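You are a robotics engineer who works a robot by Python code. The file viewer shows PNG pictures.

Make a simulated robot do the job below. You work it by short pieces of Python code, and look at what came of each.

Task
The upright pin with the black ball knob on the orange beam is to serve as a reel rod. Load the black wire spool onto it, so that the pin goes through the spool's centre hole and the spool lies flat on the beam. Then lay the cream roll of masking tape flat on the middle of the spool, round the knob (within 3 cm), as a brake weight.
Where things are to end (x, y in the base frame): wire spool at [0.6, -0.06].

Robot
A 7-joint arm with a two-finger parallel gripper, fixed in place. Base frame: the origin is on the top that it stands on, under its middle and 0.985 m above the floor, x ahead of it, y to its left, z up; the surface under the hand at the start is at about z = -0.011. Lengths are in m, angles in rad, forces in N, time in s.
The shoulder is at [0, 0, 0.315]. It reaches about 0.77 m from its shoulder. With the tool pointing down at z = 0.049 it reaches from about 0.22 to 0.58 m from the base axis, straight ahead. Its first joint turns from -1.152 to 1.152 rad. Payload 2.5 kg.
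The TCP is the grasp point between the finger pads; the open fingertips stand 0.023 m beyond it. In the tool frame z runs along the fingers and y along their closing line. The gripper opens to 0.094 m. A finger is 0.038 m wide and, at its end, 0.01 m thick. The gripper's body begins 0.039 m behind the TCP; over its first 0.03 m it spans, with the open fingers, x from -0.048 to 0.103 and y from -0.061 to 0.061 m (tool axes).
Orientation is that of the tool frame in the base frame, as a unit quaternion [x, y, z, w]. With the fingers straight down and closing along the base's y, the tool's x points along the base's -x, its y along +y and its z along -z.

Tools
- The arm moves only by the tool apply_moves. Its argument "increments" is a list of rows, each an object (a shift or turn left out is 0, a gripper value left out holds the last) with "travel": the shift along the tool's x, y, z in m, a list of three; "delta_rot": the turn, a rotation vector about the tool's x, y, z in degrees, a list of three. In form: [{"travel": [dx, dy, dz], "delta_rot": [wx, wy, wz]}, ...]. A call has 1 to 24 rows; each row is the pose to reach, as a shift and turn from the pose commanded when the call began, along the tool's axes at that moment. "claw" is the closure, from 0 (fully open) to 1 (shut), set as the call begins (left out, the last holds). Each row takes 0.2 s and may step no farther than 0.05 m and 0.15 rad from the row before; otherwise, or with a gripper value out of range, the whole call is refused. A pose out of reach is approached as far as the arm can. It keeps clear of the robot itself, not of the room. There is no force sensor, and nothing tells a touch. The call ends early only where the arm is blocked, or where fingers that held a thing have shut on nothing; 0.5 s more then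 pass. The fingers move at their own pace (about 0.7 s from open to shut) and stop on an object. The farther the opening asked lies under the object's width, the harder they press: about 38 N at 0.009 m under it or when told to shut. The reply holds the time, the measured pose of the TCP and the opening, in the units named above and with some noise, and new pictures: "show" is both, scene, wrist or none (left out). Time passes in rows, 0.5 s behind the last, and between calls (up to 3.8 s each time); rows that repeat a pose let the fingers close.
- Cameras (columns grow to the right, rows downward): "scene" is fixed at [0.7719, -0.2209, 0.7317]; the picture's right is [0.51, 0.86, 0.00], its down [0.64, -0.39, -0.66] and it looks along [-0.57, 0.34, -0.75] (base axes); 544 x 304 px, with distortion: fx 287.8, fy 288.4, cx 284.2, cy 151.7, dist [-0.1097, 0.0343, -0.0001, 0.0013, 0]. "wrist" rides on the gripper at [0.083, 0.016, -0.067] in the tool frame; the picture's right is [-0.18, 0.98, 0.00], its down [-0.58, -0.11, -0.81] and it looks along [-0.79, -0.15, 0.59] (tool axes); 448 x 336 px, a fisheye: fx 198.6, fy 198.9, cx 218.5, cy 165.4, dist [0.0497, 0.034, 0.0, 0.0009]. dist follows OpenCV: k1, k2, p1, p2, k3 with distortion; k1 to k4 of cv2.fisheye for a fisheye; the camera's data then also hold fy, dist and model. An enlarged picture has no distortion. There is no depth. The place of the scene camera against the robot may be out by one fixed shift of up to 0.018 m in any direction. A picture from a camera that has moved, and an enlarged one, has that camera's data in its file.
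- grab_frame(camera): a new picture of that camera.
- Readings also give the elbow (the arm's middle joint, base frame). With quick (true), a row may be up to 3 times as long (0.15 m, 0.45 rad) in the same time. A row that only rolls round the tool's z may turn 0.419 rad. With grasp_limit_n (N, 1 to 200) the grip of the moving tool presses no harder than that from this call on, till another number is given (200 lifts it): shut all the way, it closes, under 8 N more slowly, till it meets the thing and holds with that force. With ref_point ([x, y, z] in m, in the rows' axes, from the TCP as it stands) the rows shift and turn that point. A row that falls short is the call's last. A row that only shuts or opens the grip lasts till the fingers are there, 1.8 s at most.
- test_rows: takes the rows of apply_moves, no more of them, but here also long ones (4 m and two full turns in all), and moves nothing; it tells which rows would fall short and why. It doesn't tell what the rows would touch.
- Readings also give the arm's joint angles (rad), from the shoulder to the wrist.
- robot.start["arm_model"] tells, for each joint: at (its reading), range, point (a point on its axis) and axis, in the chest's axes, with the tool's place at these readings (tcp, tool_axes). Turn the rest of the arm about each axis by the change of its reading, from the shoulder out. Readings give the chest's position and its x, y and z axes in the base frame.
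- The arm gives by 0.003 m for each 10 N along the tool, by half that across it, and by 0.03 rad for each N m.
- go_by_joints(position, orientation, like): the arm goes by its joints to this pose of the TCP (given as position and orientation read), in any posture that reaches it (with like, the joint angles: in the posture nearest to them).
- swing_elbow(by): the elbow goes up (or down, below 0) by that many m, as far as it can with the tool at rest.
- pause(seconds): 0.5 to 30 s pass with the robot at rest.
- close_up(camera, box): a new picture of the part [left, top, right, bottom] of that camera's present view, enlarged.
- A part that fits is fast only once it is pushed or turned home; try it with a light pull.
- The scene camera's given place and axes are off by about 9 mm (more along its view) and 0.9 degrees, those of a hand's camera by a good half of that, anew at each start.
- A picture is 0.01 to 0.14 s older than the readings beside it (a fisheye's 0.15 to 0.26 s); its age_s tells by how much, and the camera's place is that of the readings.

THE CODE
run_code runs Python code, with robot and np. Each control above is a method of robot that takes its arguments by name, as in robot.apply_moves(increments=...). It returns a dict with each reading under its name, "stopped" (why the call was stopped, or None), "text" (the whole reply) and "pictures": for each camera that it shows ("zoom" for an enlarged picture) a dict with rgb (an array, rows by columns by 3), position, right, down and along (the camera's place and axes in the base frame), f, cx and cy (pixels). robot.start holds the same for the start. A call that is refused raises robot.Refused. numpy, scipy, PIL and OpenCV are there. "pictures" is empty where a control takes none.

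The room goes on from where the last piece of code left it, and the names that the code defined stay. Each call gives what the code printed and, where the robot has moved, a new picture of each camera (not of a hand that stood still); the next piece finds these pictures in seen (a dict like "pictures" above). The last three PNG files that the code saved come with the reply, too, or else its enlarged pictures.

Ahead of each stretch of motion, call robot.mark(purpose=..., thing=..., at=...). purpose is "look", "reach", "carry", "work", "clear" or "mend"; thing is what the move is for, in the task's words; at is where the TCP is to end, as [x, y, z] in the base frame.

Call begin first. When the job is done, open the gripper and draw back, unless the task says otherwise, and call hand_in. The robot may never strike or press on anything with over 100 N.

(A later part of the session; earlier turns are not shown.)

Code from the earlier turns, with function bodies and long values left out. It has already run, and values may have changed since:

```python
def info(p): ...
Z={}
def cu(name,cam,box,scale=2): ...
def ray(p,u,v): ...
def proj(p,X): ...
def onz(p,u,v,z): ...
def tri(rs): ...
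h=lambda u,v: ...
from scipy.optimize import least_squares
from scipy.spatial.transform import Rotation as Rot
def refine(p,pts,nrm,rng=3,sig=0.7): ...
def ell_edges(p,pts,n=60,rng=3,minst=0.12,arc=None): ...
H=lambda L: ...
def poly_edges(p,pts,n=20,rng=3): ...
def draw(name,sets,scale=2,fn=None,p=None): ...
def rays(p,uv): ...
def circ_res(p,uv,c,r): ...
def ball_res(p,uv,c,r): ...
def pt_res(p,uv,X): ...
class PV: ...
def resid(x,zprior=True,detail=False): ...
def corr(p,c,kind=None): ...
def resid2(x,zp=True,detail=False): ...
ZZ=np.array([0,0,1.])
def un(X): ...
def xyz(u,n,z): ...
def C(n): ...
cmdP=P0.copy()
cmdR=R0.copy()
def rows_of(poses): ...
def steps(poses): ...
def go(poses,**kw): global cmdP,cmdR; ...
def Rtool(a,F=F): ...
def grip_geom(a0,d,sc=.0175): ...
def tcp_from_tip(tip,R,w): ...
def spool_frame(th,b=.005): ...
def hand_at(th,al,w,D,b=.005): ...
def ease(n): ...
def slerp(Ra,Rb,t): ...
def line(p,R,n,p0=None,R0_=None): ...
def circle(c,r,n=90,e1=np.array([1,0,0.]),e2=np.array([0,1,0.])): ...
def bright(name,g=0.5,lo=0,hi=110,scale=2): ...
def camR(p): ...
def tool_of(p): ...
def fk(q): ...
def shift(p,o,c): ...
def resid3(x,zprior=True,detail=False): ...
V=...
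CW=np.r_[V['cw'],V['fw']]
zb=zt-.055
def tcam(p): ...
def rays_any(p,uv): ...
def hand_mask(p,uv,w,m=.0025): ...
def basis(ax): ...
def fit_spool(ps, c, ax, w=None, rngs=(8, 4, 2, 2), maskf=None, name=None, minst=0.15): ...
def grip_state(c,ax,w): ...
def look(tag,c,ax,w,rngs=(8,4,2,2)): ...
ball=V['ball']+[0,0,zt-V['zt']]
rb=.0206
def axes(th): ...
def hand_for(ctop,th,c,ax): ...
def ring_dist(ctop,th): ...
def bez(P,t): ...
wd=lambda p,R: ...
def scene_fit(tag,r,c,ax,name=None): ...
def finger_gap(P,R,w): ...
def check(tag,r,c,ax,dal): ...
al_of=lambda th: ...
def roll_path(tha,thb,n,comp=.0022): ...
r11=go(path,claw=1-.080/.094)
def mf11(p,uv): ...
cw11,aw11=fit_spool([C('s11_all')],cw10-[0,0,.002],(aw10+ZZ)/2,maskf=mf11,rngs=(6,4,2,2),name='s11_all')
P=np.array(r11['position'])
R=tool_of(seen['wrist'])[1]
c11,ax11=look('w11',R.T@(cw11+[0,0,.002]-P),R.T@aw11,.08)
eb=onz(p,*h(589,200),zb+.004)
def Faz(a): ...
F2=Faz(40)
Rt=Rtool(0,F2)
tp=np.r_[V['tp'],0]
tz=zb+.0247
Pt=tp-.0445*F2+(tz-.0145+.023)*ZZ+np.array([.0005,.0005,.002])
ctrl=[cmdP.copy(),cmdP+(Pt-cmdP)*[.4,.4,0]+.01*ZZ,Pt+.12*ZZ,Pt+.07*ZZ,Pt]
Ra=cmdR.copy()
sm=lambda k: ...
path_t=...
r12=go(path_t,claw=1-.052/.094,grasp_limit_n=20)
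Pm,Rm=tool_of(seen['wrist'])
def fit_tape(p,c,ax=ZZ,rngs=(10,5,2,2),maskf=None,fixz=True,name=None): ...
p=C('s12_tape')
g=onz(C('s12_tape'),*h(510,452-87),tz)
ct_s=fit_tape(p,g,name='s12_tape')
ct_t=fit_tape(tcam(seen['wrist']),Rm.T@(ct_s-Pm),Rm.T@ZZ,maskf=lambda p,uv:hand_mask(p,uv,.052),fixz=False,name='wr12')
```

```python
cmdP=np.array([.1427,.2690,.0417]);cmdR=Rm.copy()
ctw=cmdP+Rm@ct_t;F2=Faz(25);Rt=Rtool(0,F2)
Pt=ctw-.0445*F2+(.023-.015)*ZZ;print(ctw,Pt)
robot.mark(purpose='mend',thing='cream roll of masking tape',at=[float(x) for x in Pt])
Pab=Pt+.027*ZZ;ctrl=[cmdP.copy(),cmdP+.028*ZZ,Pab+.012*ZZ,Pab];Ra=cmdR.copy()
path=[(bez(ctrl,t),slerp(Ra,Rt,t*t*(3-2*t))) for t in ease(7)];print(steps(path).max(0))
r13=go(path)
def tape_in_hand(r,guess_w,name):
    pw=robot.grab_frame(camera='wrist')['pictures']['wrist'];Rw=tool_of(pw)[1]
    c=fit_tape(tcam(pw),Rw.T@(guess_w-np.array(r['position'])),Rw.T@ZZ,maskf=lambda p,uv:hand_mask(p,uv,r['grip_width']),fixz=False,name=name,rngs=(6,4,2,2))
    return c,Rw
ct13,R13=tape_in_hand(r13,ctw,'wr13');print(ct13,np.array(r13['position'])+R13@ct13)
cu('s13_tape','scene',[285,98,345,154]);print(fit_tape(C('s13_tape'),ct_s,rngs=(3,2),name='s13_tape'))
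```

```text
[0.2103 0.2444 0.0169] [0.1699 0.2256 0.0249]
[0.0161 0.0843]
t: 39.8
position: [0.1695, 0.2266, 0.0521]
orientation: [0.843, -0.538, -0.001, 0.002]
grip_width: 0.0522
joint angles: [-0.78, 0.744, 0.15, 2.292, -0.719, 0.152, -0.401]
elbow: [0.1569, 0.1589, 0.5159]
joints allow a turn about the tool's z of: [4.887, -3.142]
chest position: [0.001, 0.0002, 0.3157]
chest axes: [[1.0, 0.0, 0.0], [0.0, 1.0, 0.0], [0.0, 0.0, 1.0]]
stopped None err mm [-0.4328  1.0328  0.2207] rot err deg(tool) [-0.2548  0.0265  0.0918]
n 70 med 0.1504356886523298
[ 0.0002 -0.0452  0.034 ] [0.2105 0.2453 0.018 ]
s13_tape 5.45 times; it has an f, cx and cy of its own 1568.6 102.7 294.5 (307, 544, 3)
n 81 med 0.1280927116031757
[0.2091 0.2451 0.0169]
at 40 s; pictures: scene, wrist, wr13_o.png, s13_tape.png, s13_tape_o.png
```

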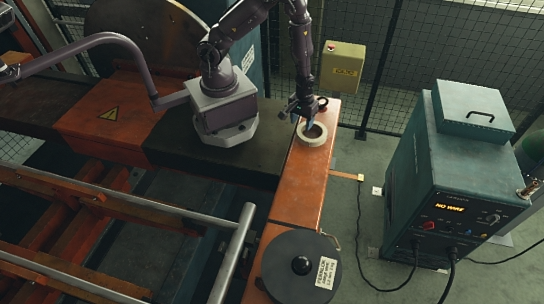

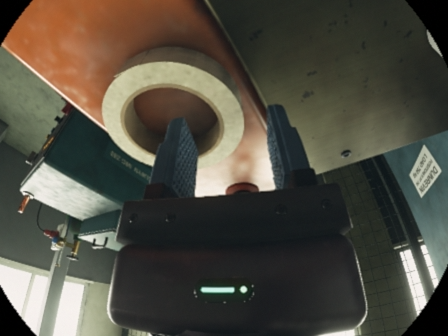

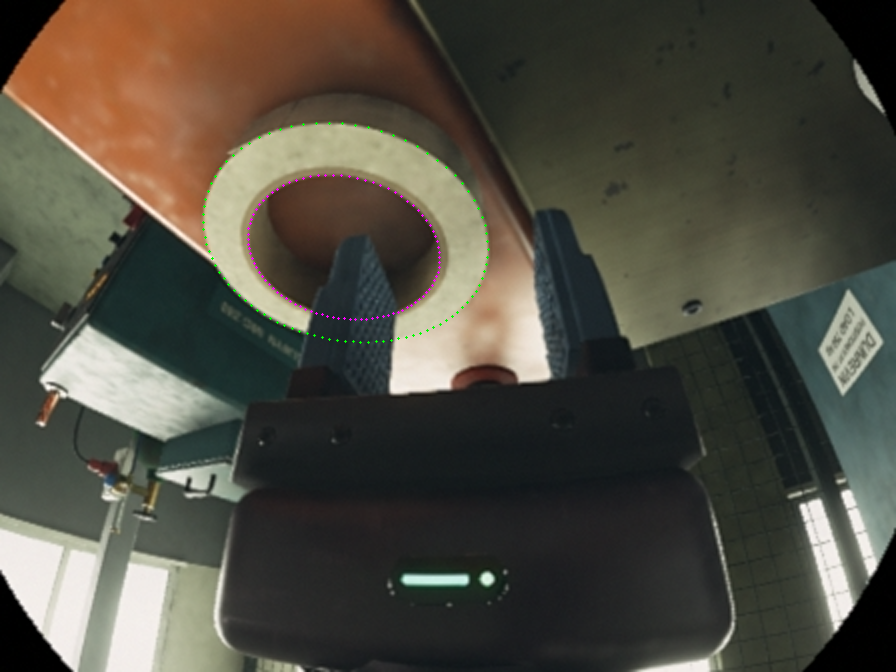

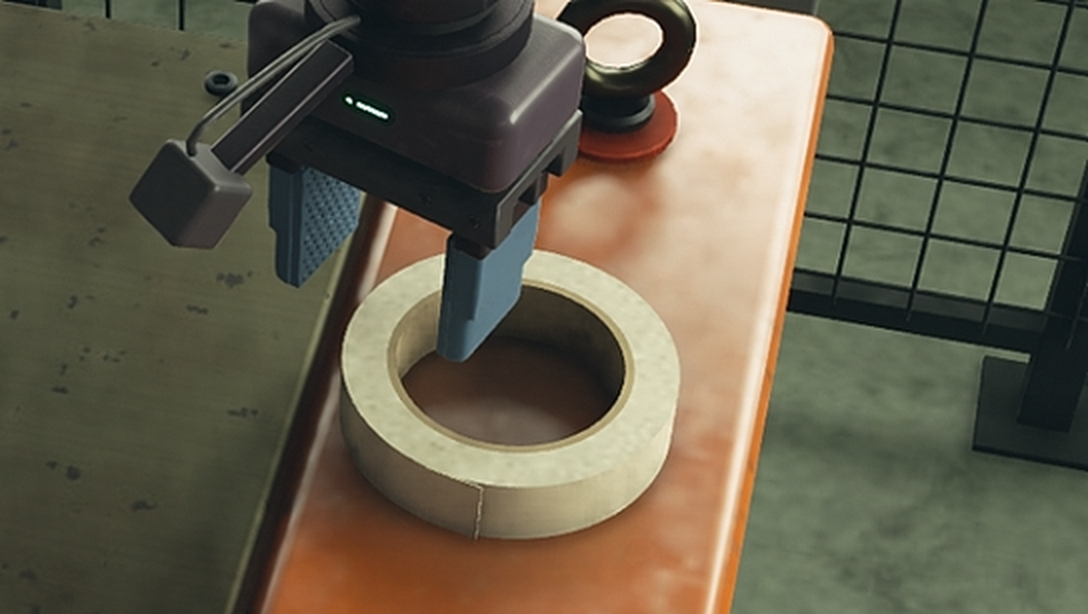

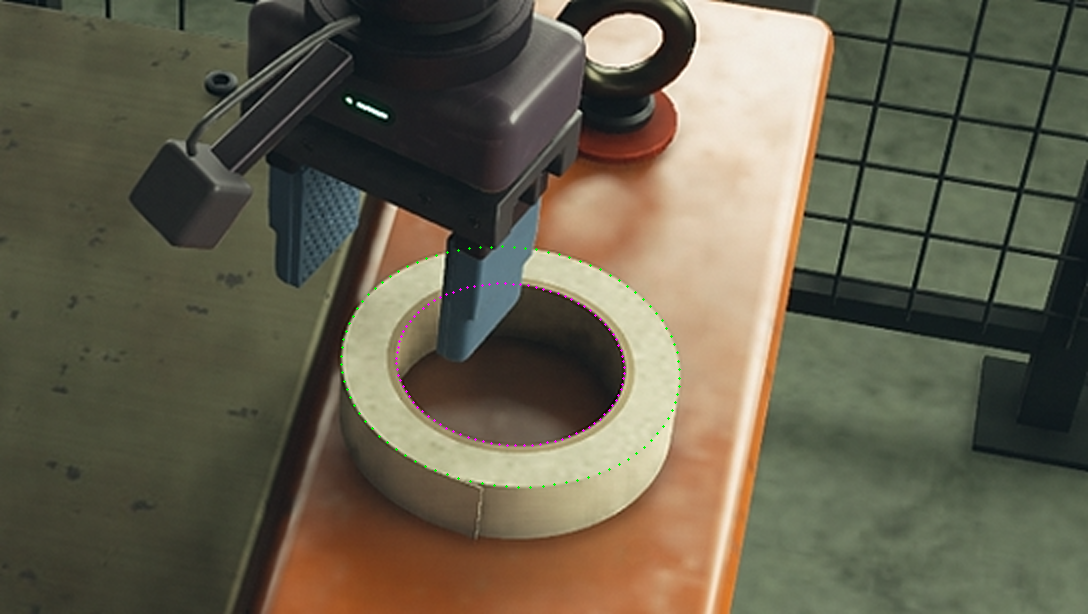

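```python
p=C('s13_tape');pw=corr(seen['wrist'],CW)
X,e=tri([ray(p,*h(221,81)),ray(pw,*h(692,307))]);print('screw',un(X),e)
for q in [(262,608),(330,365)]: print(un(onz(p,*h(*q),0.001)))
for q in [(415,10),(470,105),(520,195)]: print(un(onz(pw,*h(*q),0.001)))
Pd=cmdP-.0245*ZZ+.0007*F2
for w in (.052,.034,.023): print(w,[un(Pd+Rt@[x,w/2+.01,.023]) for x in(-.019,.019)])
cu('w13_edge','wrist',[200,20,300,140])
```

```text
screw [-0.1726  0.1864 -0.0105] [np.float64(0.00011919643407173066), np.float64(0.00011919643407176088)]
[0.0859 0.263  0.001 ]
[-0.025   0.2606  0.001 ]
[0.0333 0.251  0.001 ]
[-0.001   0.2519  0.001 ]
[-0.0421  0.252   0.001 ]
0.052 [array([-0.0693,  0.253 ,  0.0044]), array([-0.0336,  0.24  ,  0.0044])]
0.034 [array([-0.0662,  0.2614,  0.0044]), array([-0.0305,  0.2484,  0.0044])]
0.023 [array([-0.0643,  0.2666,  0.0044]), array([-0.0286,  0.2536,  0.0044])]
w13_edge 2.92 times; it has an f, cx and cy of its own 580.3 108.7 522.5 (448, 448, 3)
at 40 s; pictures: w13_edge.png
```

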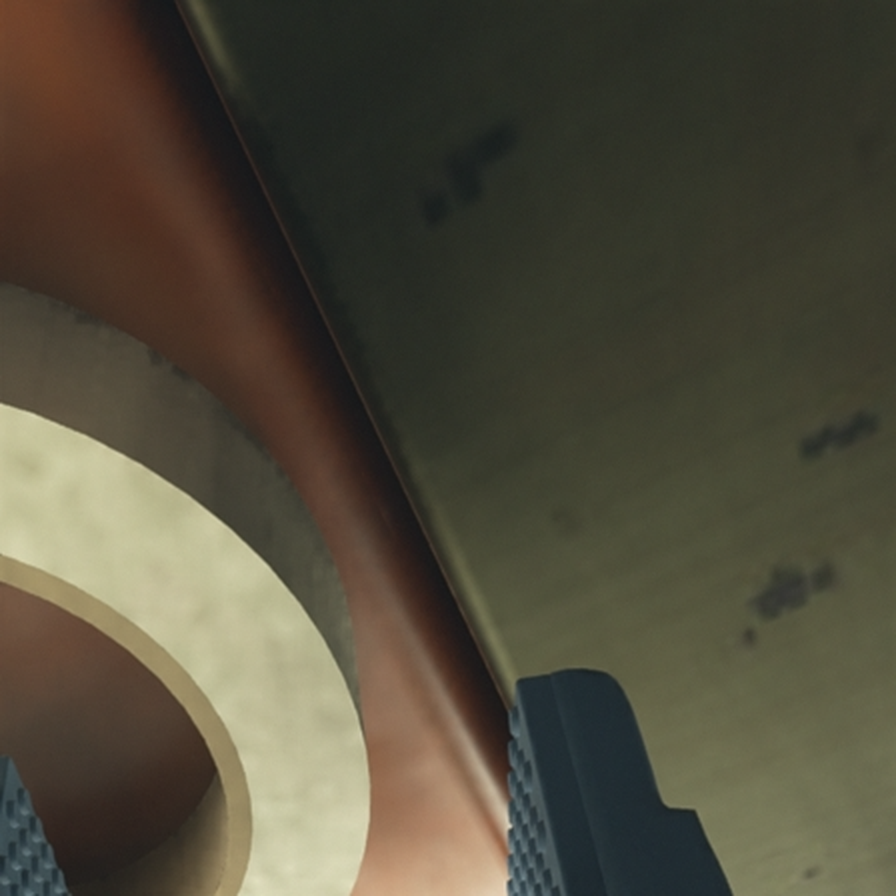

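```python
Pd=cmdP-.026*ZZ+.0006*F2
robot.mark(purpose='reach',thing='cream roll of masking tape',at=[float(x) for x in Pd])
r14=go(line(Pd,Rt,4))
assert r14['stopped'] is None
ct14,R14=tape_in_hand(r14,ctw,'wr14');print(ct14)
assert abs(ct14[0])<.005 and abs(ct14[1]+.0445)<.005
r15=go([(cmdP.copy(),cmdR.copy())],claw=1,grasp_limit_n=20)
ct15,R15=tape_in_hand(r15,ctw,'wr15');print(ct15)
cu('s15_all','scene',[262,222,356,304])
cw15,aw15=fit_spool([C('s15_all')],cw11,aw11,maskf=lambda p,uv:np.zeros(len(uv),bool),rngs=(4,2,2),name='s15_all');print(cw15,aw15)
```

```text
t: 40.9
position: [0.1702, 0.2259, 0.0254]
orientation: [0.843, -0.538, -0.001, 0.002]
grip_width: 0.0522
joint angles: [-0.864, 0.841, 0.061, 2.255, -0.731, 0.066, -0.372]
elbow: [0.1547, 0.1855, 0.4934]
joints allow a turn about the tool's z of: [5.236, -3.142]
chest position: [0.001, 0.0002, 0.3157]
chest axes: [[1.0, 0.0, 0.0], [0.0, 1.0, 0.0], [0.0, 0.0, 1.0]]
stopped None err mm [-0.2766  0.0793 -0.4793] rot err deg(tool) [-0.2548  0.0265  0.0918]
n 59 med 0.1732729779095465
[-0.0002 -0.0446  0.0067]
t: 42.7
position: [0.1701, 0.2262, 0.0254]
orientation: [0.843, -0.537, 0.0, 0.001]
grip_width: 0.0215
joint angles: [-0.866, 0.841, 0.061, 2.255, -0.731, 0.066, -0.372]
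elbow: [0.1547, 0.1838, 0.4927]
joints allow a turn about the tool's z of: [5.236, -3.142]
chest position: [0.001, 0.0002, 0.3157]
chest axes: [[1.0, 0.0, 0.0], [0.0, 1.0, 0.0], [0.0, 0.0, 1.0]]
stopped None err mm [-0.3766  0.3793 -0.4793] rot err deg(tool) [-0.0967  0.0616 -0.0049]
n 46 med 0.10441506794608343
[ 0.0007 -0.0442  0.0051]
s15_all 3.54 times; it has an f, cx and cy of its own 1018.0 181.3 -249.9 (307, 544, 3)
n 216 med px 0.11253604095066577
[ 0.6031 -0.0617  0.0519] [-0.0296  0.0318  0.9991]
at 43 s; pictures: scene, wrist, wr15_o.png, s15_all.png, s15_all_o.png
```

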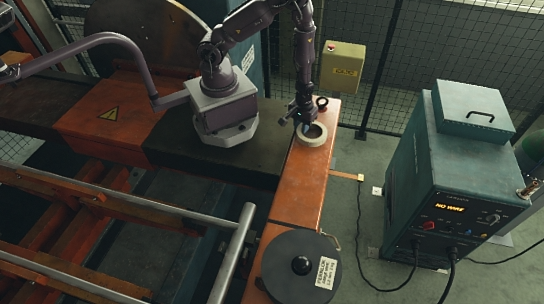

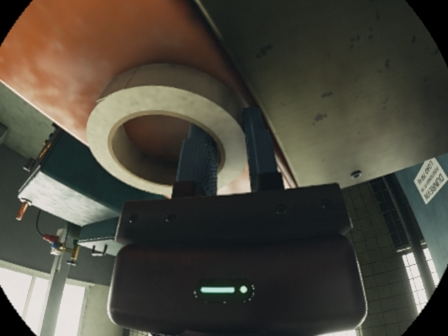

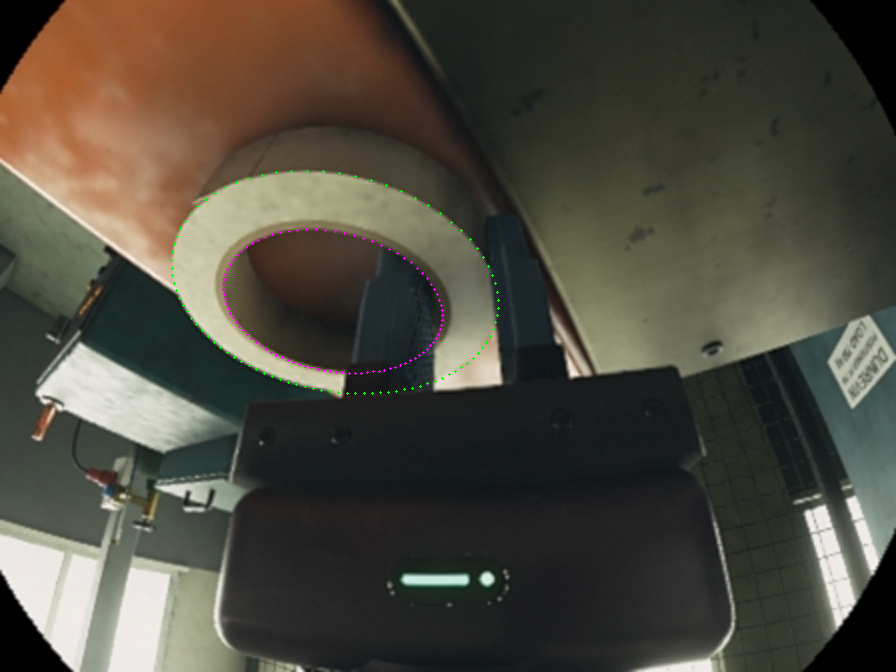

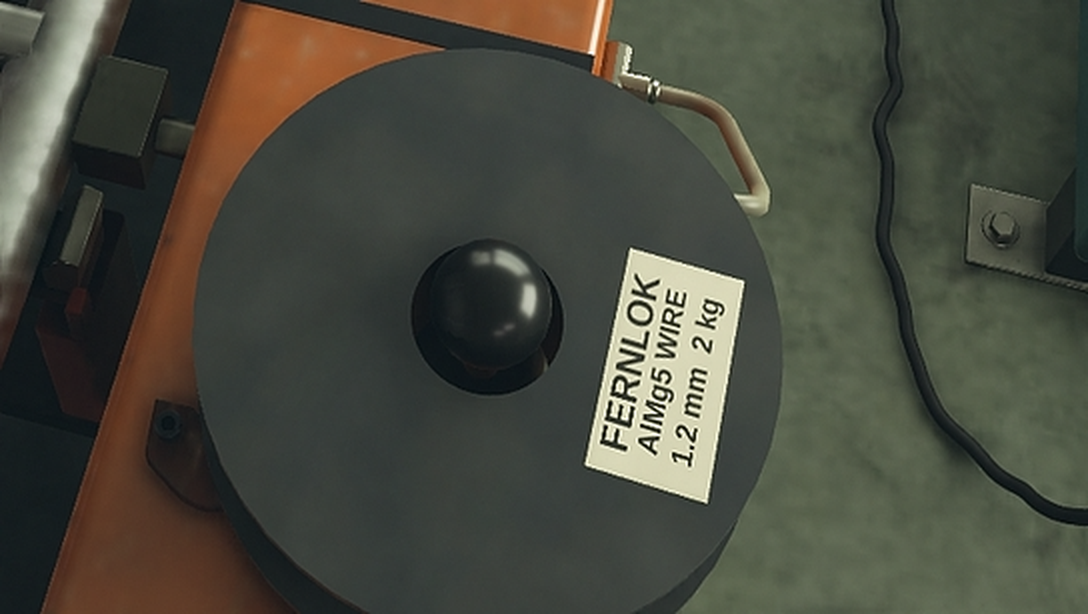

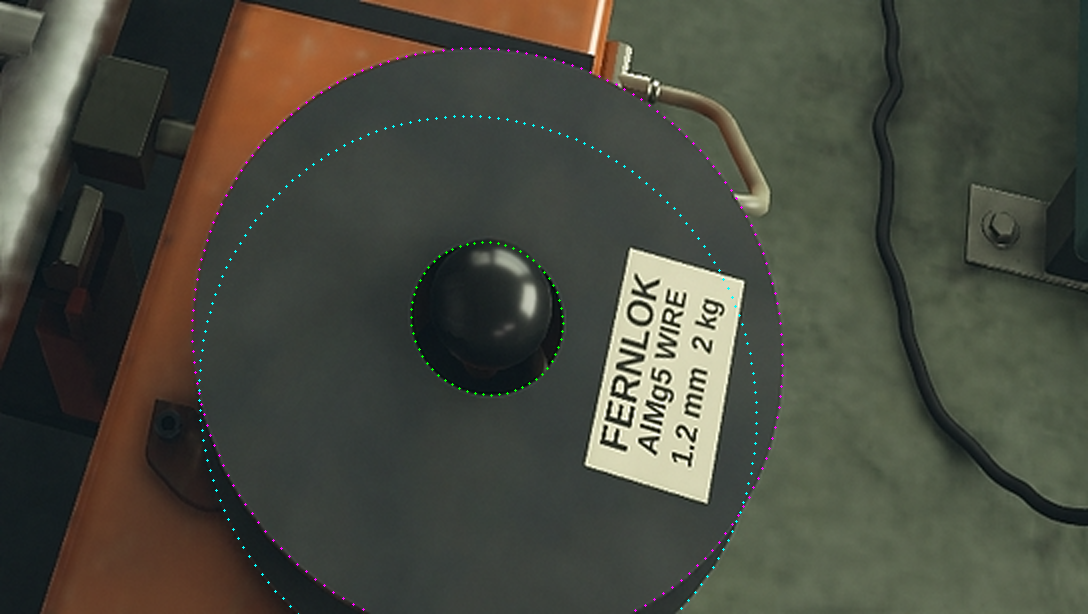

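```python
F3=Faz(-33);aw=(aw11+aw15)/2;aw/=np.linalg.norm(aw)
Rtilt=Rot.from_rotvec(np.cross(ZZ,aw)).as_matrix();Rf=Rtilt@Rtool(0,F3)
offT=np.array([.002,.0003,.0025]);th_t=.0247
def on_spool(xy): return np.array([xy[0],xy[1],cw15[2]-((np.array(xy[:2])-cw15[:2])@aw[:2])/aw[2]])
cbot=on_spool(ball-.0015*F3);ctp=np.array([0.0003,-.0444,.0060])
Pf=cbot+th_t*aw-Rf@ctp+offT;Ph=Pf+.019*ZZ;print(Pf,wd(Pf,Rf))
robot.mark(purpose='carry',thing='cream roll of masking tape',at=[float(x) for x in Pf])
Pa=cmdP.copy();Ra=cmdR.copy()
ctrl=[Pa,Pa+.09*ZZ,(Pa+Ph)/2*[1,1,0]+.15*ZZ,Ph+.035*ZZ,Ph]
path=[(bez(ctrl,t),slerp(Ra,Rf,t*t*(3-2*t))) for t in (ease(26)+np.arange(1,27)/26)/2]
path=[(bez(ctrl,t),slerp(Ra,Rf,t*t*(3-2*t))) for t in .7*ease(24)+.3*np.arange(1,25)/24]
print(steps(path).max(0))
def tape_gap(p,R):
    c=p+R@ctp;a=-R[:,2];v=ball+offT-c;z=v@a;r=np.linalg.norm(v-z*a)
    return np.hypot(max(.0378-r,0,r-.0561),max(z,0,-th_t-z))-rb
print(np.round([tape_gap(*k) for k in path][-10:],3))
assert min(tape_gap(*k) for k in path)>.012
r16=go(path)
def fit_tape5(ps,c,ax,w,rngs=(8,4,2,2),name=None,maskf=None):
    c=np.array(c,float);ax=np.array(ax,float)
    for rng in rngs:
        e1,e2,ax=basis(ax);obs=[]
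        t=np.linspace(0,2*np.pi,120,endpoint=False);rad=np.cos(t)[:,None]*e1+np.sin(t)[:,None]*e2;tan=-np.sin(t)[:,None]*e1+np.cos(t)[:,None]*e2
        for p in ps:
            for r_,dz in((.0561,0),(.0561,-th_t)):
                X=c+dz*ax+r_*rad;ok=(X-p['position'])@p['along']>.01
                if dz: ok&=np.sum((p['position']-X)*rad,1)>.005
                X=X[ok];uv=proj(p,X);tv=proj(p,X+1e-4*tan[ok])-uv;nn=np.stack([-tv[:,1],tv[:,0]],1);nn/=np.linalg.norm(nn,axis=1)[:,None]
                k=~(maskf(p,uv) if maskf else hand_mask(p,uv,w));e,st=refine(p,uv[k],nn[k],rng)
                if len(e) and (st>.2).any(): obs.append((p,rays_any(p,e[st>.2]),r_,dz))
        def rs(x):
            a=ax+x[3]*e1+x[4]*e2;a/=np.linalg.norm(a);out=[]
            for p,d,r_,dz in obs:
                cc=c+x[:3]+dz*a;o=p['position'];tt=((cc-o)@a)/(d@a);out.append((np.linalg.norm(o+d*tt[:,None]-cc,axis=1)-r_)/tt*p['f'])
            return np.concatenate(out)
        so=least_squares(rs,np.zeros(5),loss='cauchy',f_scale=max(.7,rng/3),x_scale=.01)
        c=c+so.x[:3];ax=ax+so.x[3]*e1+so.x[4]*e2;ax/=np.linalg.norm(ax)
    print('n',len(so.fun),'med',np.median(np.abs(so.fun)))
    if name:
        e1,e2,_=basis(ax);draw(name,[proj(ps[0],circle(c,.0561,90,e1,e2)),proj(ps[0],circle(c,.0378,90,e1,e2)),proj(ps[0],circle(c-th_t*ax,.0561,90,e1,e2))],p=ps[0])
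    return c,ax
cu('w16_t','wrist',[80,50,270,200])
ct16,at16=fit_tape5([tcam(Z['w16_t'])],ctp,[0,0,-1.],r16['grip_width'],name='w16_t');print(ct16,at16)
cu('s16_all','scene',[262,222,356,304])
```

```text
[ 0.5628 -0.0313  0.083 ] 0.5617665255150543
[0.0396 0.085 ]
[0.065 0.041 0.027 0.022 0.02  0.021 0.023 0.023 0.023 0.022]
t: 47.8
position: [0.5624, -0.0312, 0.0996]
orientation: [-0.477, 0.879, -0.02, 0.0]
grip_width: 0.0214
joint angles: [0.164, 1.206, 0.269, 0.915, -0.333, 1.037, -0.89]
elbow: [0.2884, -0.0416, 0.396]
joints allow a turn about the tool's z of: [4.363, -2.269]
chest position: [0.001, 0.0002, 0.3157]
chest axes: [[1.0, 0.0, 0.0], [0.0, 1.0, 0.0], [0.0, 0.0, 1.0]]
stopped None err mm [-0.4059  0.0931 -2.3584] rot err deg(tool) [-0.36    0.5076  0.0136]
w16_t 1.90 times; it has an f, cx and cy of its own 378.3 337.4 325.9 (448, 448, 3)
n 83 med 0.1918771264003685
[ 0.0007 -0.0439  0.0049] [-0.0009 -0.0045 -1.    ]
s16_all 3.54 times; it has an f, cx and cy of its own 1018.0 181.3 -249.9 (307, 544, 3)
at 48 s; pictures: scene, wrist, w16_t.png, w16_t_o.png, s16_all.png
```

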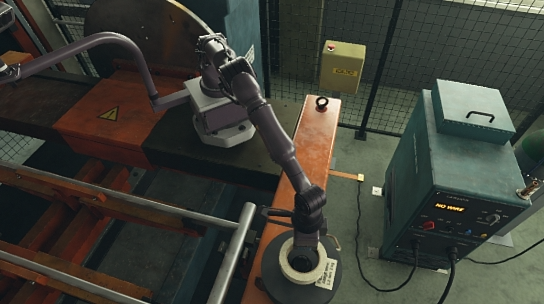

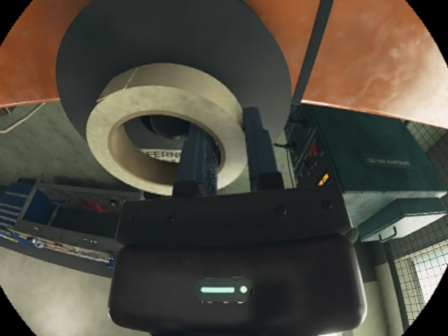

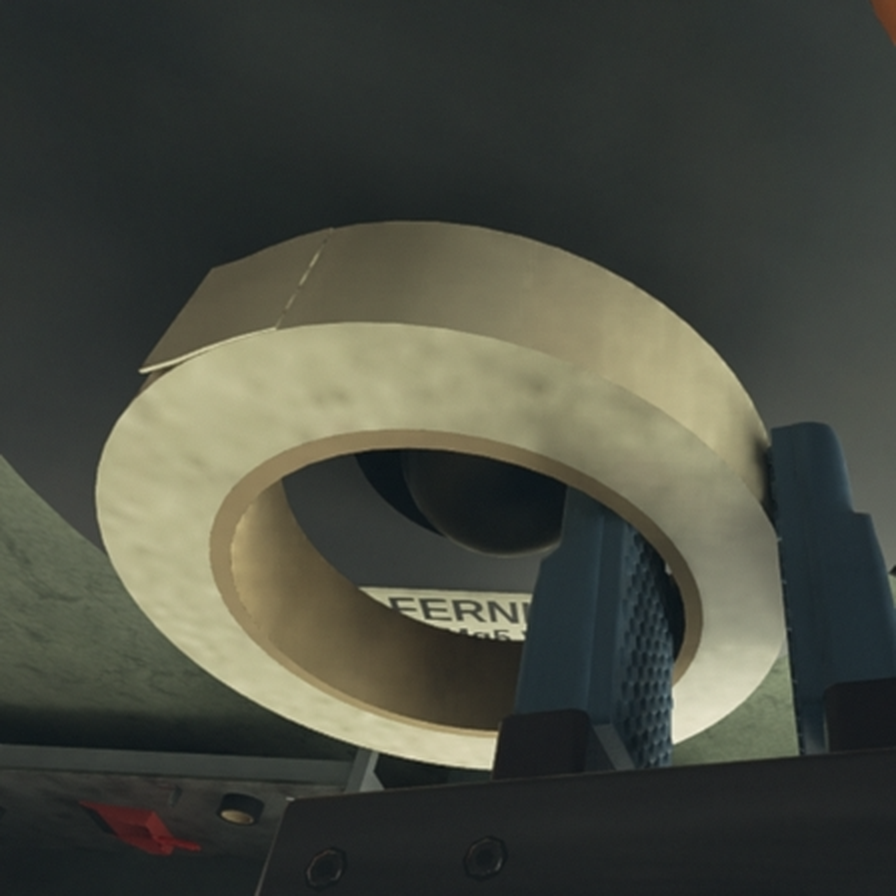

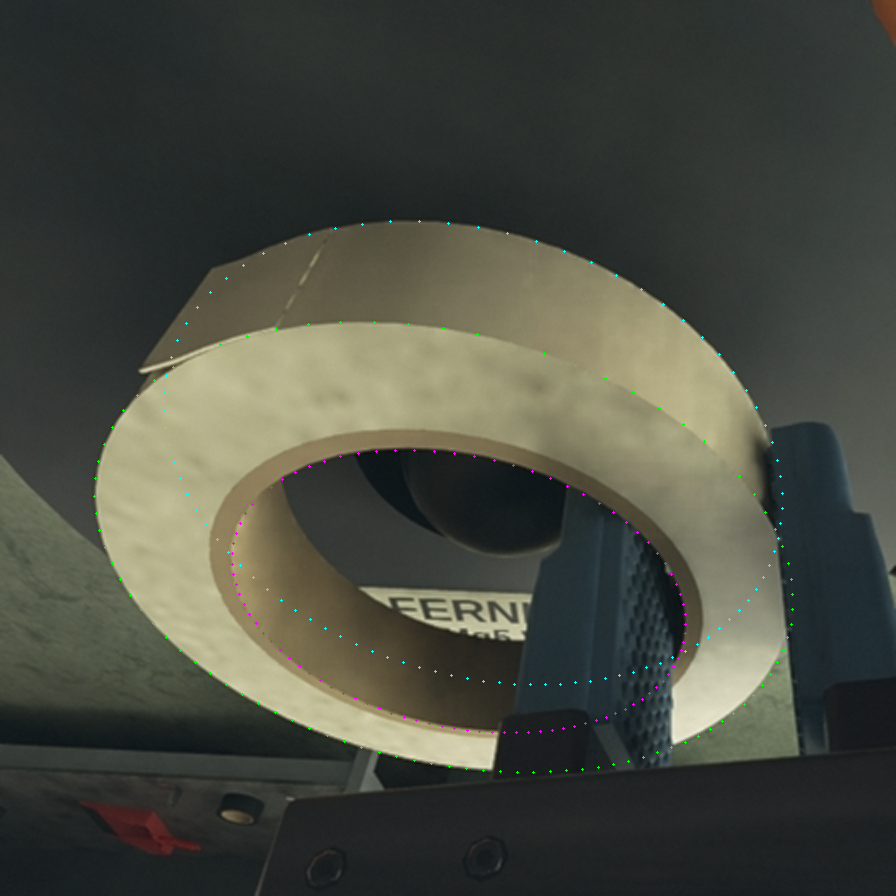

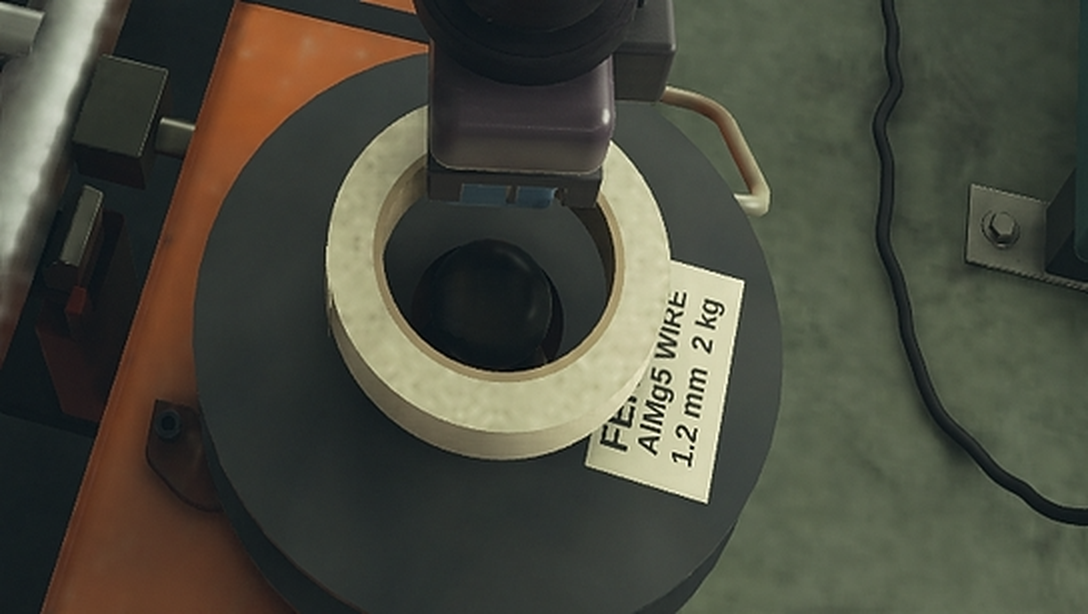

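```python
P=np.array(r16['position']);R=tool_of(seen['wrist'])[1]
def mask16(p,uv):
    d=rays_any(p,uv);o=p['position'];hit=hand_mask(p,uv,.0214)
    for dz in (0,-.012,-.025):
        cc=ct16+dz*at16;tt=((cc-o)@at16)/(d@at16);hit|=np.linalg.norm(o+d*tt[:,None]-cc,axis=1)<.062
    return hit
cu('w16_s','wrist',[50,0,300,160])
cs16,as16=fit_spool([tcam(seen['wrist']),tcam(Z['w16_s'])],R.T@(cw15+[0,0,.003]-P),R.T@aw,maskf=mask16,rngs=(5,3,2,2),name='wr16')
print(cs16,as16,P+R@cs16,R@as16)
tb=ct16-th_t*at16;gap=(tb-cs16)@as16;ball_t=cs16+R.T@(ball-cw15);print('gap',gap,'ball in tool',ball_t,'tape',ct16)
cts=fit_tape(C('s16_all'),P+R@ct16-[0,0,.003],R@at16,maskf=lambda p,uv:(uv[:,1]<110)&(uv[:,0]>205)&(uv[:,0]<315),fixz=False,rngs=(4,2,2));print(cts,ball,(cts-cw15)@aw-th_t)
```

```text
w16_s 1.22 times; it has an f, cx and cy of its own 241.7 319.4 383.7 (448, 448, 3)
n 163 med px 0.0993335296263432
[ 0.0014 -0.0495  0.0492] [ 0.0124  0.0065 -0.9999] [ 0.6039 -0.0612  0.0522] [-0.0307  0.0282  0.9991]
gap 0.019601864162377115 ball in tool [-0.0001 -0.0446  0.0509] tape [ 0.0007 -0.0439  0.0049]
n 64 med 0.10865833546132944
[ 0.5985 -0.0565  0.0927] [ 0.6    -0.0578  0.05  ] 0.016335179218816415
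at 48 s; pictures: w16_s.png, wr16_o.png
```

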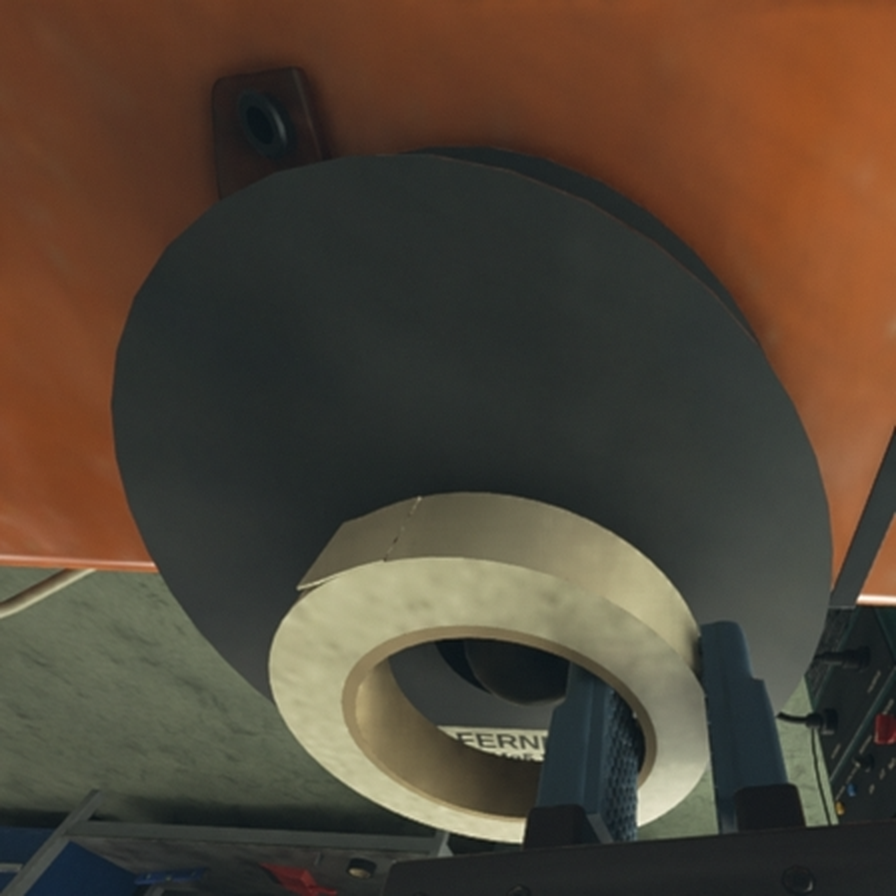

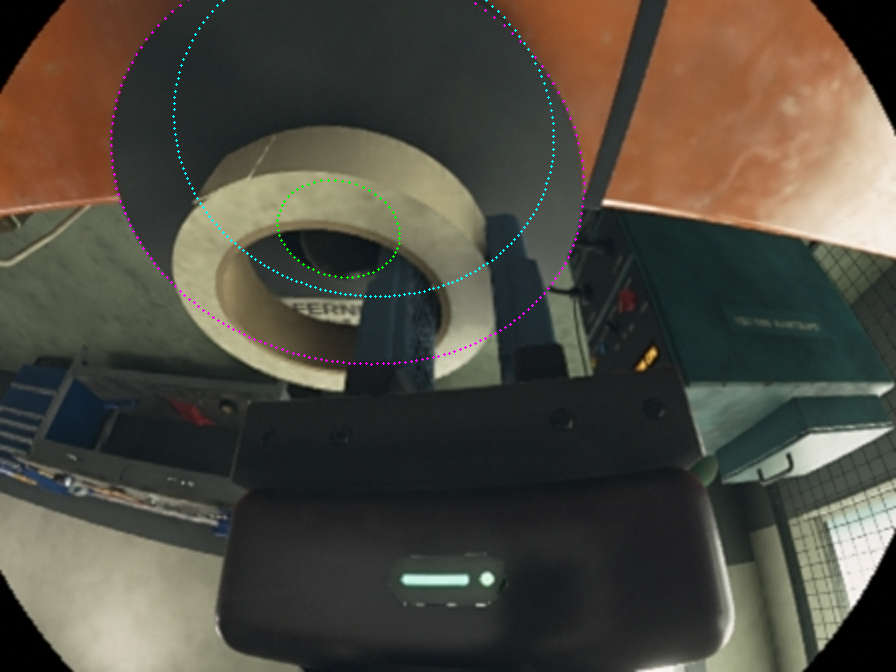

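```python
Pf=cmdP-.019*aw-.001*F3
r17=go(line(Pf,Rf,5))
P=np.array(r17['position']);cu('w17_t','wrist',[80,50,270,200]);cu('w17_s','wrist',[50,0,300,160]);pw=robot.grab_frame(camera='wrist')['pictures']['wrist'];R=tool_of(pw)[1]
ct17,at17=fit_tape5([tcam(Z['w17_t'])],ct16,at16,r17['grip_width']);
cs17,as17=fit_spool([tcam(pw),tcam(Z['w17_s'])],cs16-[0,0,.019],as16,maskf=mask16,rngs=(5,3,2,2),name='wr17')
print(ct17,at17,cs17,as17,'gap',(ct17-th_t*at17-cs17)@as17,'ball',cs17+R.T@(ball-cw15))
cu('s17_all','scene',[262,222,356,304])
cts=fit_tape(C('s17_all'),cts-.019*aw,aw,maskf=lambda p,uv:(uv[:,1]<115)&(uv[:,0]>205)&(uv[:,0]<315),fixz=False,rngs=(4,2,2));print(cts,(cts-cw15)@aw-th_t)
```

```text
t: 49.2
position: [0.5619, -0.0317, 0.0821]
orientation: [-0.477, 0.879, -0.022, 0.004]
grip_width: 0.0214
joint angles: [0.164, 1.234, 0.265, 0.92, -0.337, 0.995, -0.887]
elbow: [0.2884, -0.0419, 0.3875]
joints allow a turn about the tool's z of: [4.363, -2.269]
chest position: [0.001, 0.0002, 0.3157]
chest axes: [[1.0, 0.0, 0.0], [0.0, 1.0, 0.0], [0.0, 0.0, 1.0]]
stopped None err mm [-0.6214 -0.3599 -0.8757] rot err deg(tool) [0.0599 0.2143 0.0219]
w17_t 1.90 times; it has an f, cx and cy of its own 378.3 337.4 325.9 (448, 448, 3)
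w17_s 1.22 times; it has an f, cx and cy of its own 241.7 319.4 383.7 (448, 448, 3)
n 83 med 0.15096116284542785
n 186 med px 0.09907343231832087
[ 0.0007 -0.0439  0.0049] [ 0.0001 -0.0029 -1.    ] [ 0.0015 -0.049   0.0305] [ 0.0088 -0.0003 -1.    ] gap 0.0008785502059022362 ball [-0.0001 -0.0442  0.0322]
s17_all 3.54 times; it has an f, cx and cy of its own 1018.0 181.3 -249.9 (307, 544, 3)
n 61 med 0.11962817965548836
[ 0.5983 -0.0571  0.0762] -0.00011003243454080561
at 49 s; pictures: scene, wrist, w17_s.png, wr17_o.png, s17_all.png
```

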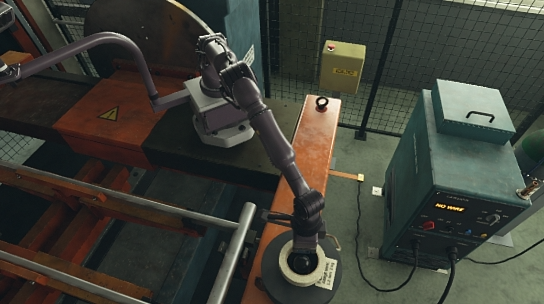

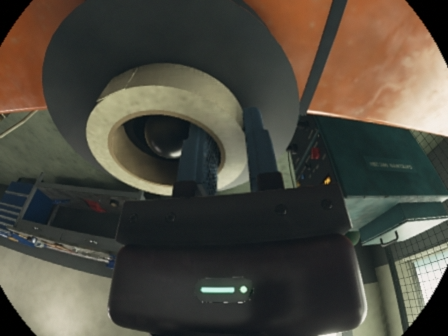

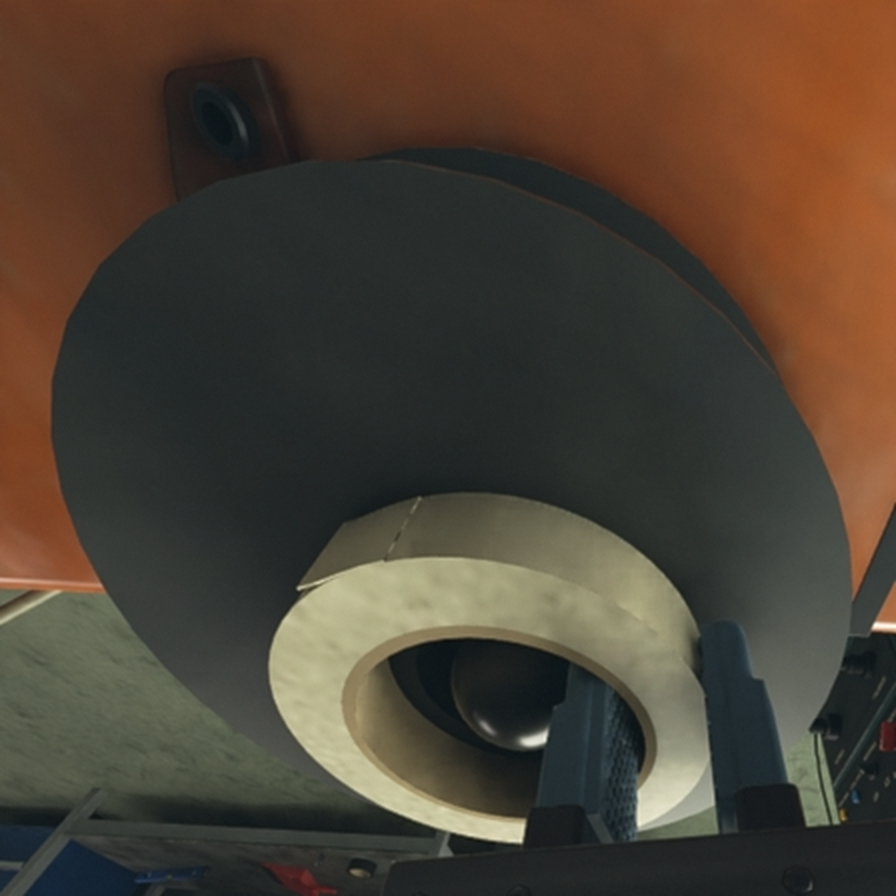

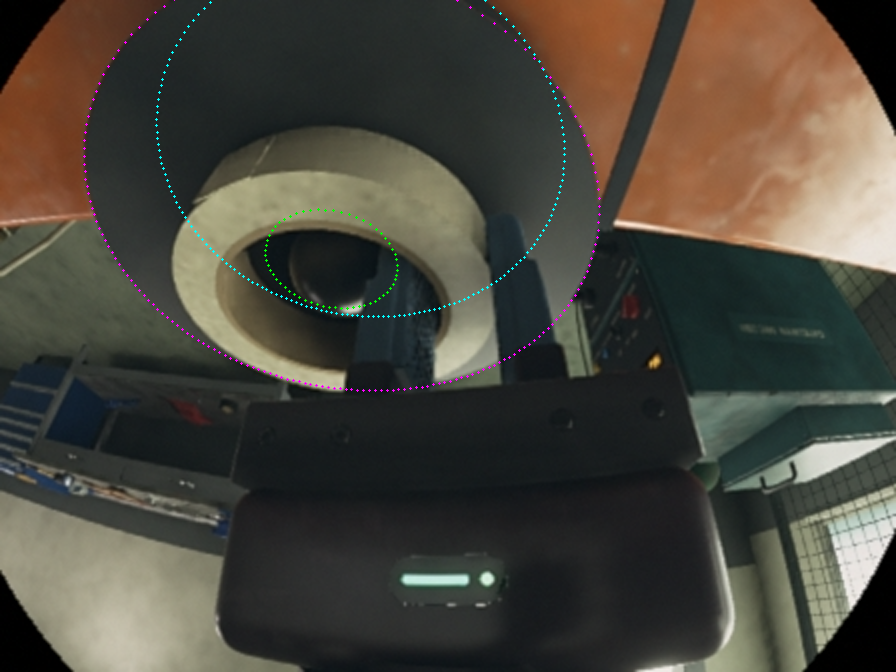

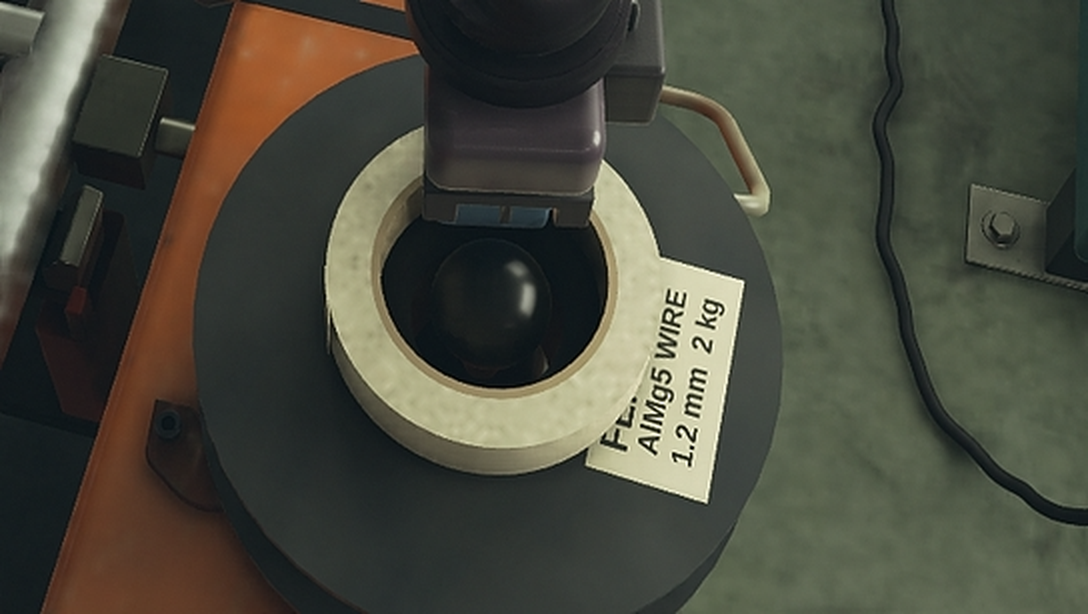

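```python
Pe=cmdP+.13*ZZ-.09*F3
robot.mark(purpose='clear',thing='cream roll of masking tape',at=[float(x) for x in Pe])
r18=go([(cmdP.copy(),cmdR.copy())],claw=1-.028/.094)
assert r18['grip_width']>.026
Pa=cmdP.copy()
r19=go([(Pa+z*aw,Rf) for z in(.004,.014,.030)])
Pa=cmdP.copy();ctrl=[Pa,Pa+.06*ZZ,Pe]
r20=go([(bez(ctrl,t),Rf) for t in (.13,.32,.52,.72,.88,.97,1)],claw=0)
cu('s20_all','scene',[262,222,356,304]);p=C('s20_all')
ctf=fit_tape(p,cts,aw,fixz=False,rngs=(4,2,2))
def mf(p,uv):
    d=rays_any(p,uv);o=p['position'];hit=np.zeros(len(uv),bool)
    for dz in(0,-.025):
        cc=ctf+dz*aw;tt=((cc-o)@aw)/(d@aw);hit|=np.linalg.norm(o+d*tt[:,None]-cc,axis=1)<.062
    return hit
csf,asf=fit_spool([p],cw15,aw,maskf=mf,rngs=(4,2,2))
c5_,a5_=fit_tape5([p],ctf,aw,0,rngs=(3,2,2),maskf=lambda p,uv:np.zeros(len(uv),bool))
print('spool',csf,np.degrees(np.arccos(asf[2])),'tape',ctf,a5_,'to knob',np.linalg.norm((ctf-ball)[:2]),'to spool',np.linalg.norm((ctf-csf)[:2]),'height',(ctf-cw15)@aw)
cu('s20_wide','scene',[130,0,430,304])
```

```text
t: 49.8
position: [0.5623, -0.0321, 0.0814]
orientation: [-0.477, 0.879, -0.021, 0.005]
grip_width: 0.0282
joint angles: [0.164, 1.237, 0.265, 0.92, -0.337, 0.993, -0.887]
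elbow: [0.2877, -0.0418, 0.3861]
joints allow a turn about the tool's z of: [4.363, -2.269]
chest position: [0.001, 0.0002, 0.3157]
chest axes: [[1.0, 0.0, 0.0], [0.0, 1.0, 0.0], [0.0, 0.0, 1.0]]
stopped None err mm [-0.2214 -0.7599 -1.5757] rot err deg(tool) [0.0139 0.059  0.0248]
t: 50.9
position: [0.5614, -0.0326, 0.1104]
orientation: [-0.477, 0.879, -0.021, 0.005]
grip_width: 0.0282
joint angles: [0.168, 1.169, 0.271, 0.948, -0.328, 1.03, -0.888]
elbow: [0.2848, -0.0407, 0.4078]
joints allow a turn about the tool's z of: [4.363, -2.269]
chest position: [0.001, 0.0002, 0.3157]
chest axes: [[1.0, 0.0, 0.0], [0.0, 1.0, 0.0], [0.0, 0.0, 1.0]]
stopped None err mm [-0.2463 -2.1941 -2.5483] rot err deg(tool) [0.0139 0.059  0.0248]
t: 52.7
position: [0.4884, 0.0161, 0.2115]
orientation: [-0.477, 0.879, -0.021, 0.005]
grip_width: 0.0941
joint angles: [0.154, 0.735, 0.305, 1.435, -0.286, 0.988, -0.764]
elbow: [0.2169, -0.0211, 0.5214]
joints allow a turn about the tool's z of: [4.538, -2.618]
chest position: [0.001, 0.0002, 0.3157]
chest axes: [[1.0, 0.0, 0.0], [0.0, 1.0, 0.0], [0.0, 0.0, 1.0]]
stopped None err mm [ 1.3589 -1.5774 -1.4757] rot err deg(tool) [0.0139 0.059  0.0248]
s20_all 3.54 times; it has an f, cx and cy of its own 1018.0 181.3 -249.9 (307, 544, 3)
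n 80 med 0.0820112710974856
n 134 med px 0.11403740670362914
n 158 med 0.037851829763629
spool [ 0.6031 -0.0616  0.0517] 2.5312189852062437 tape [ 0.598  -0.0571  0.0755] [-0.0341  0.0349  0.9988] to knob 0.0020609680621438402 to spool 0.006686852851879874 height 0.023844484364414237
s20_wide 0.95 times; it has an f, cx and cy of its own 274.7 276.9 153.2 (307, 544, 3)
at 53 s; pictures: scene, wrist, s20_all.png, s20_wide.png
```

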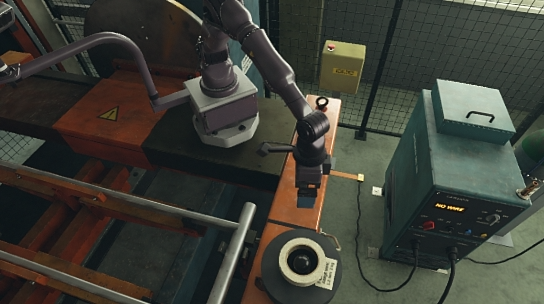

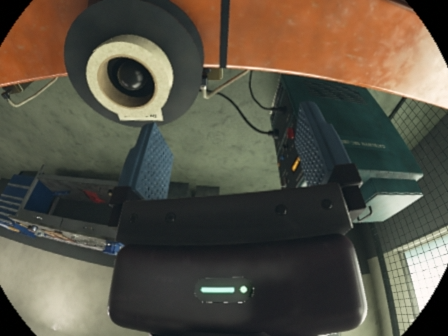

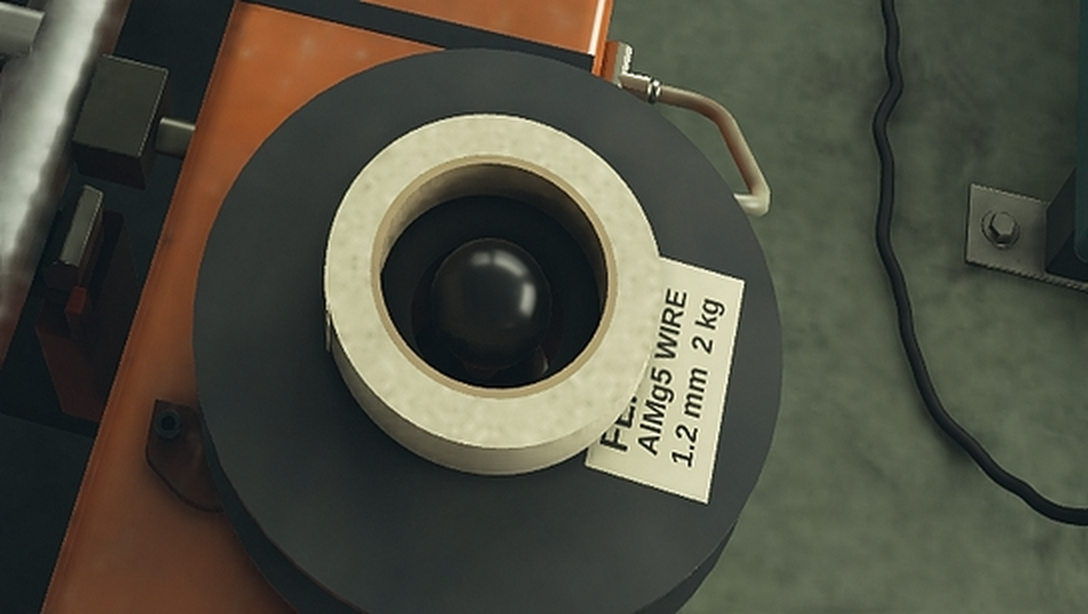

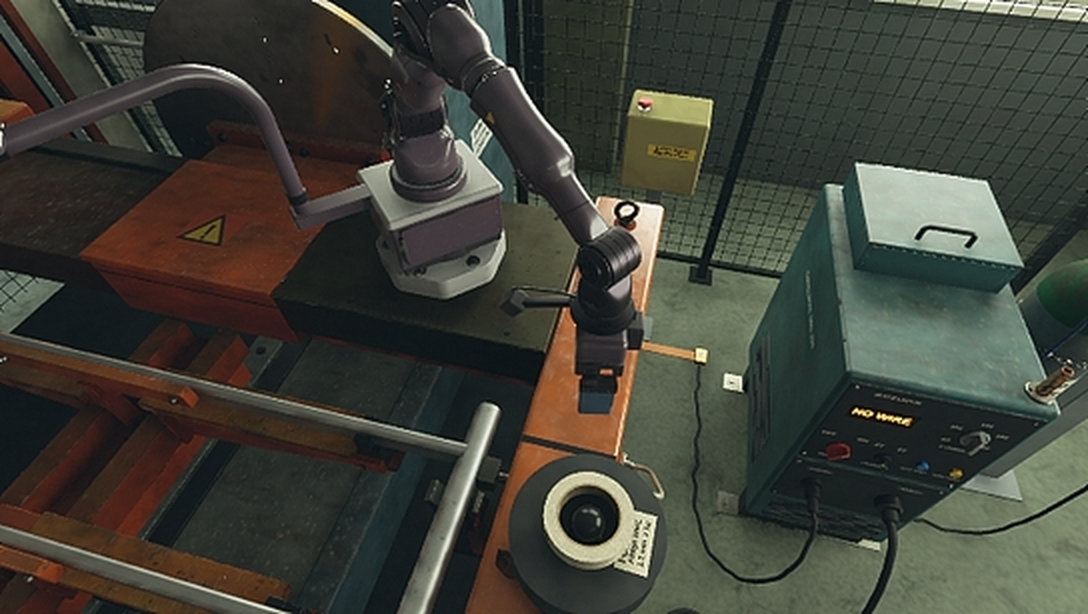

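Request:
hand_in()

```text
Handed in.
```

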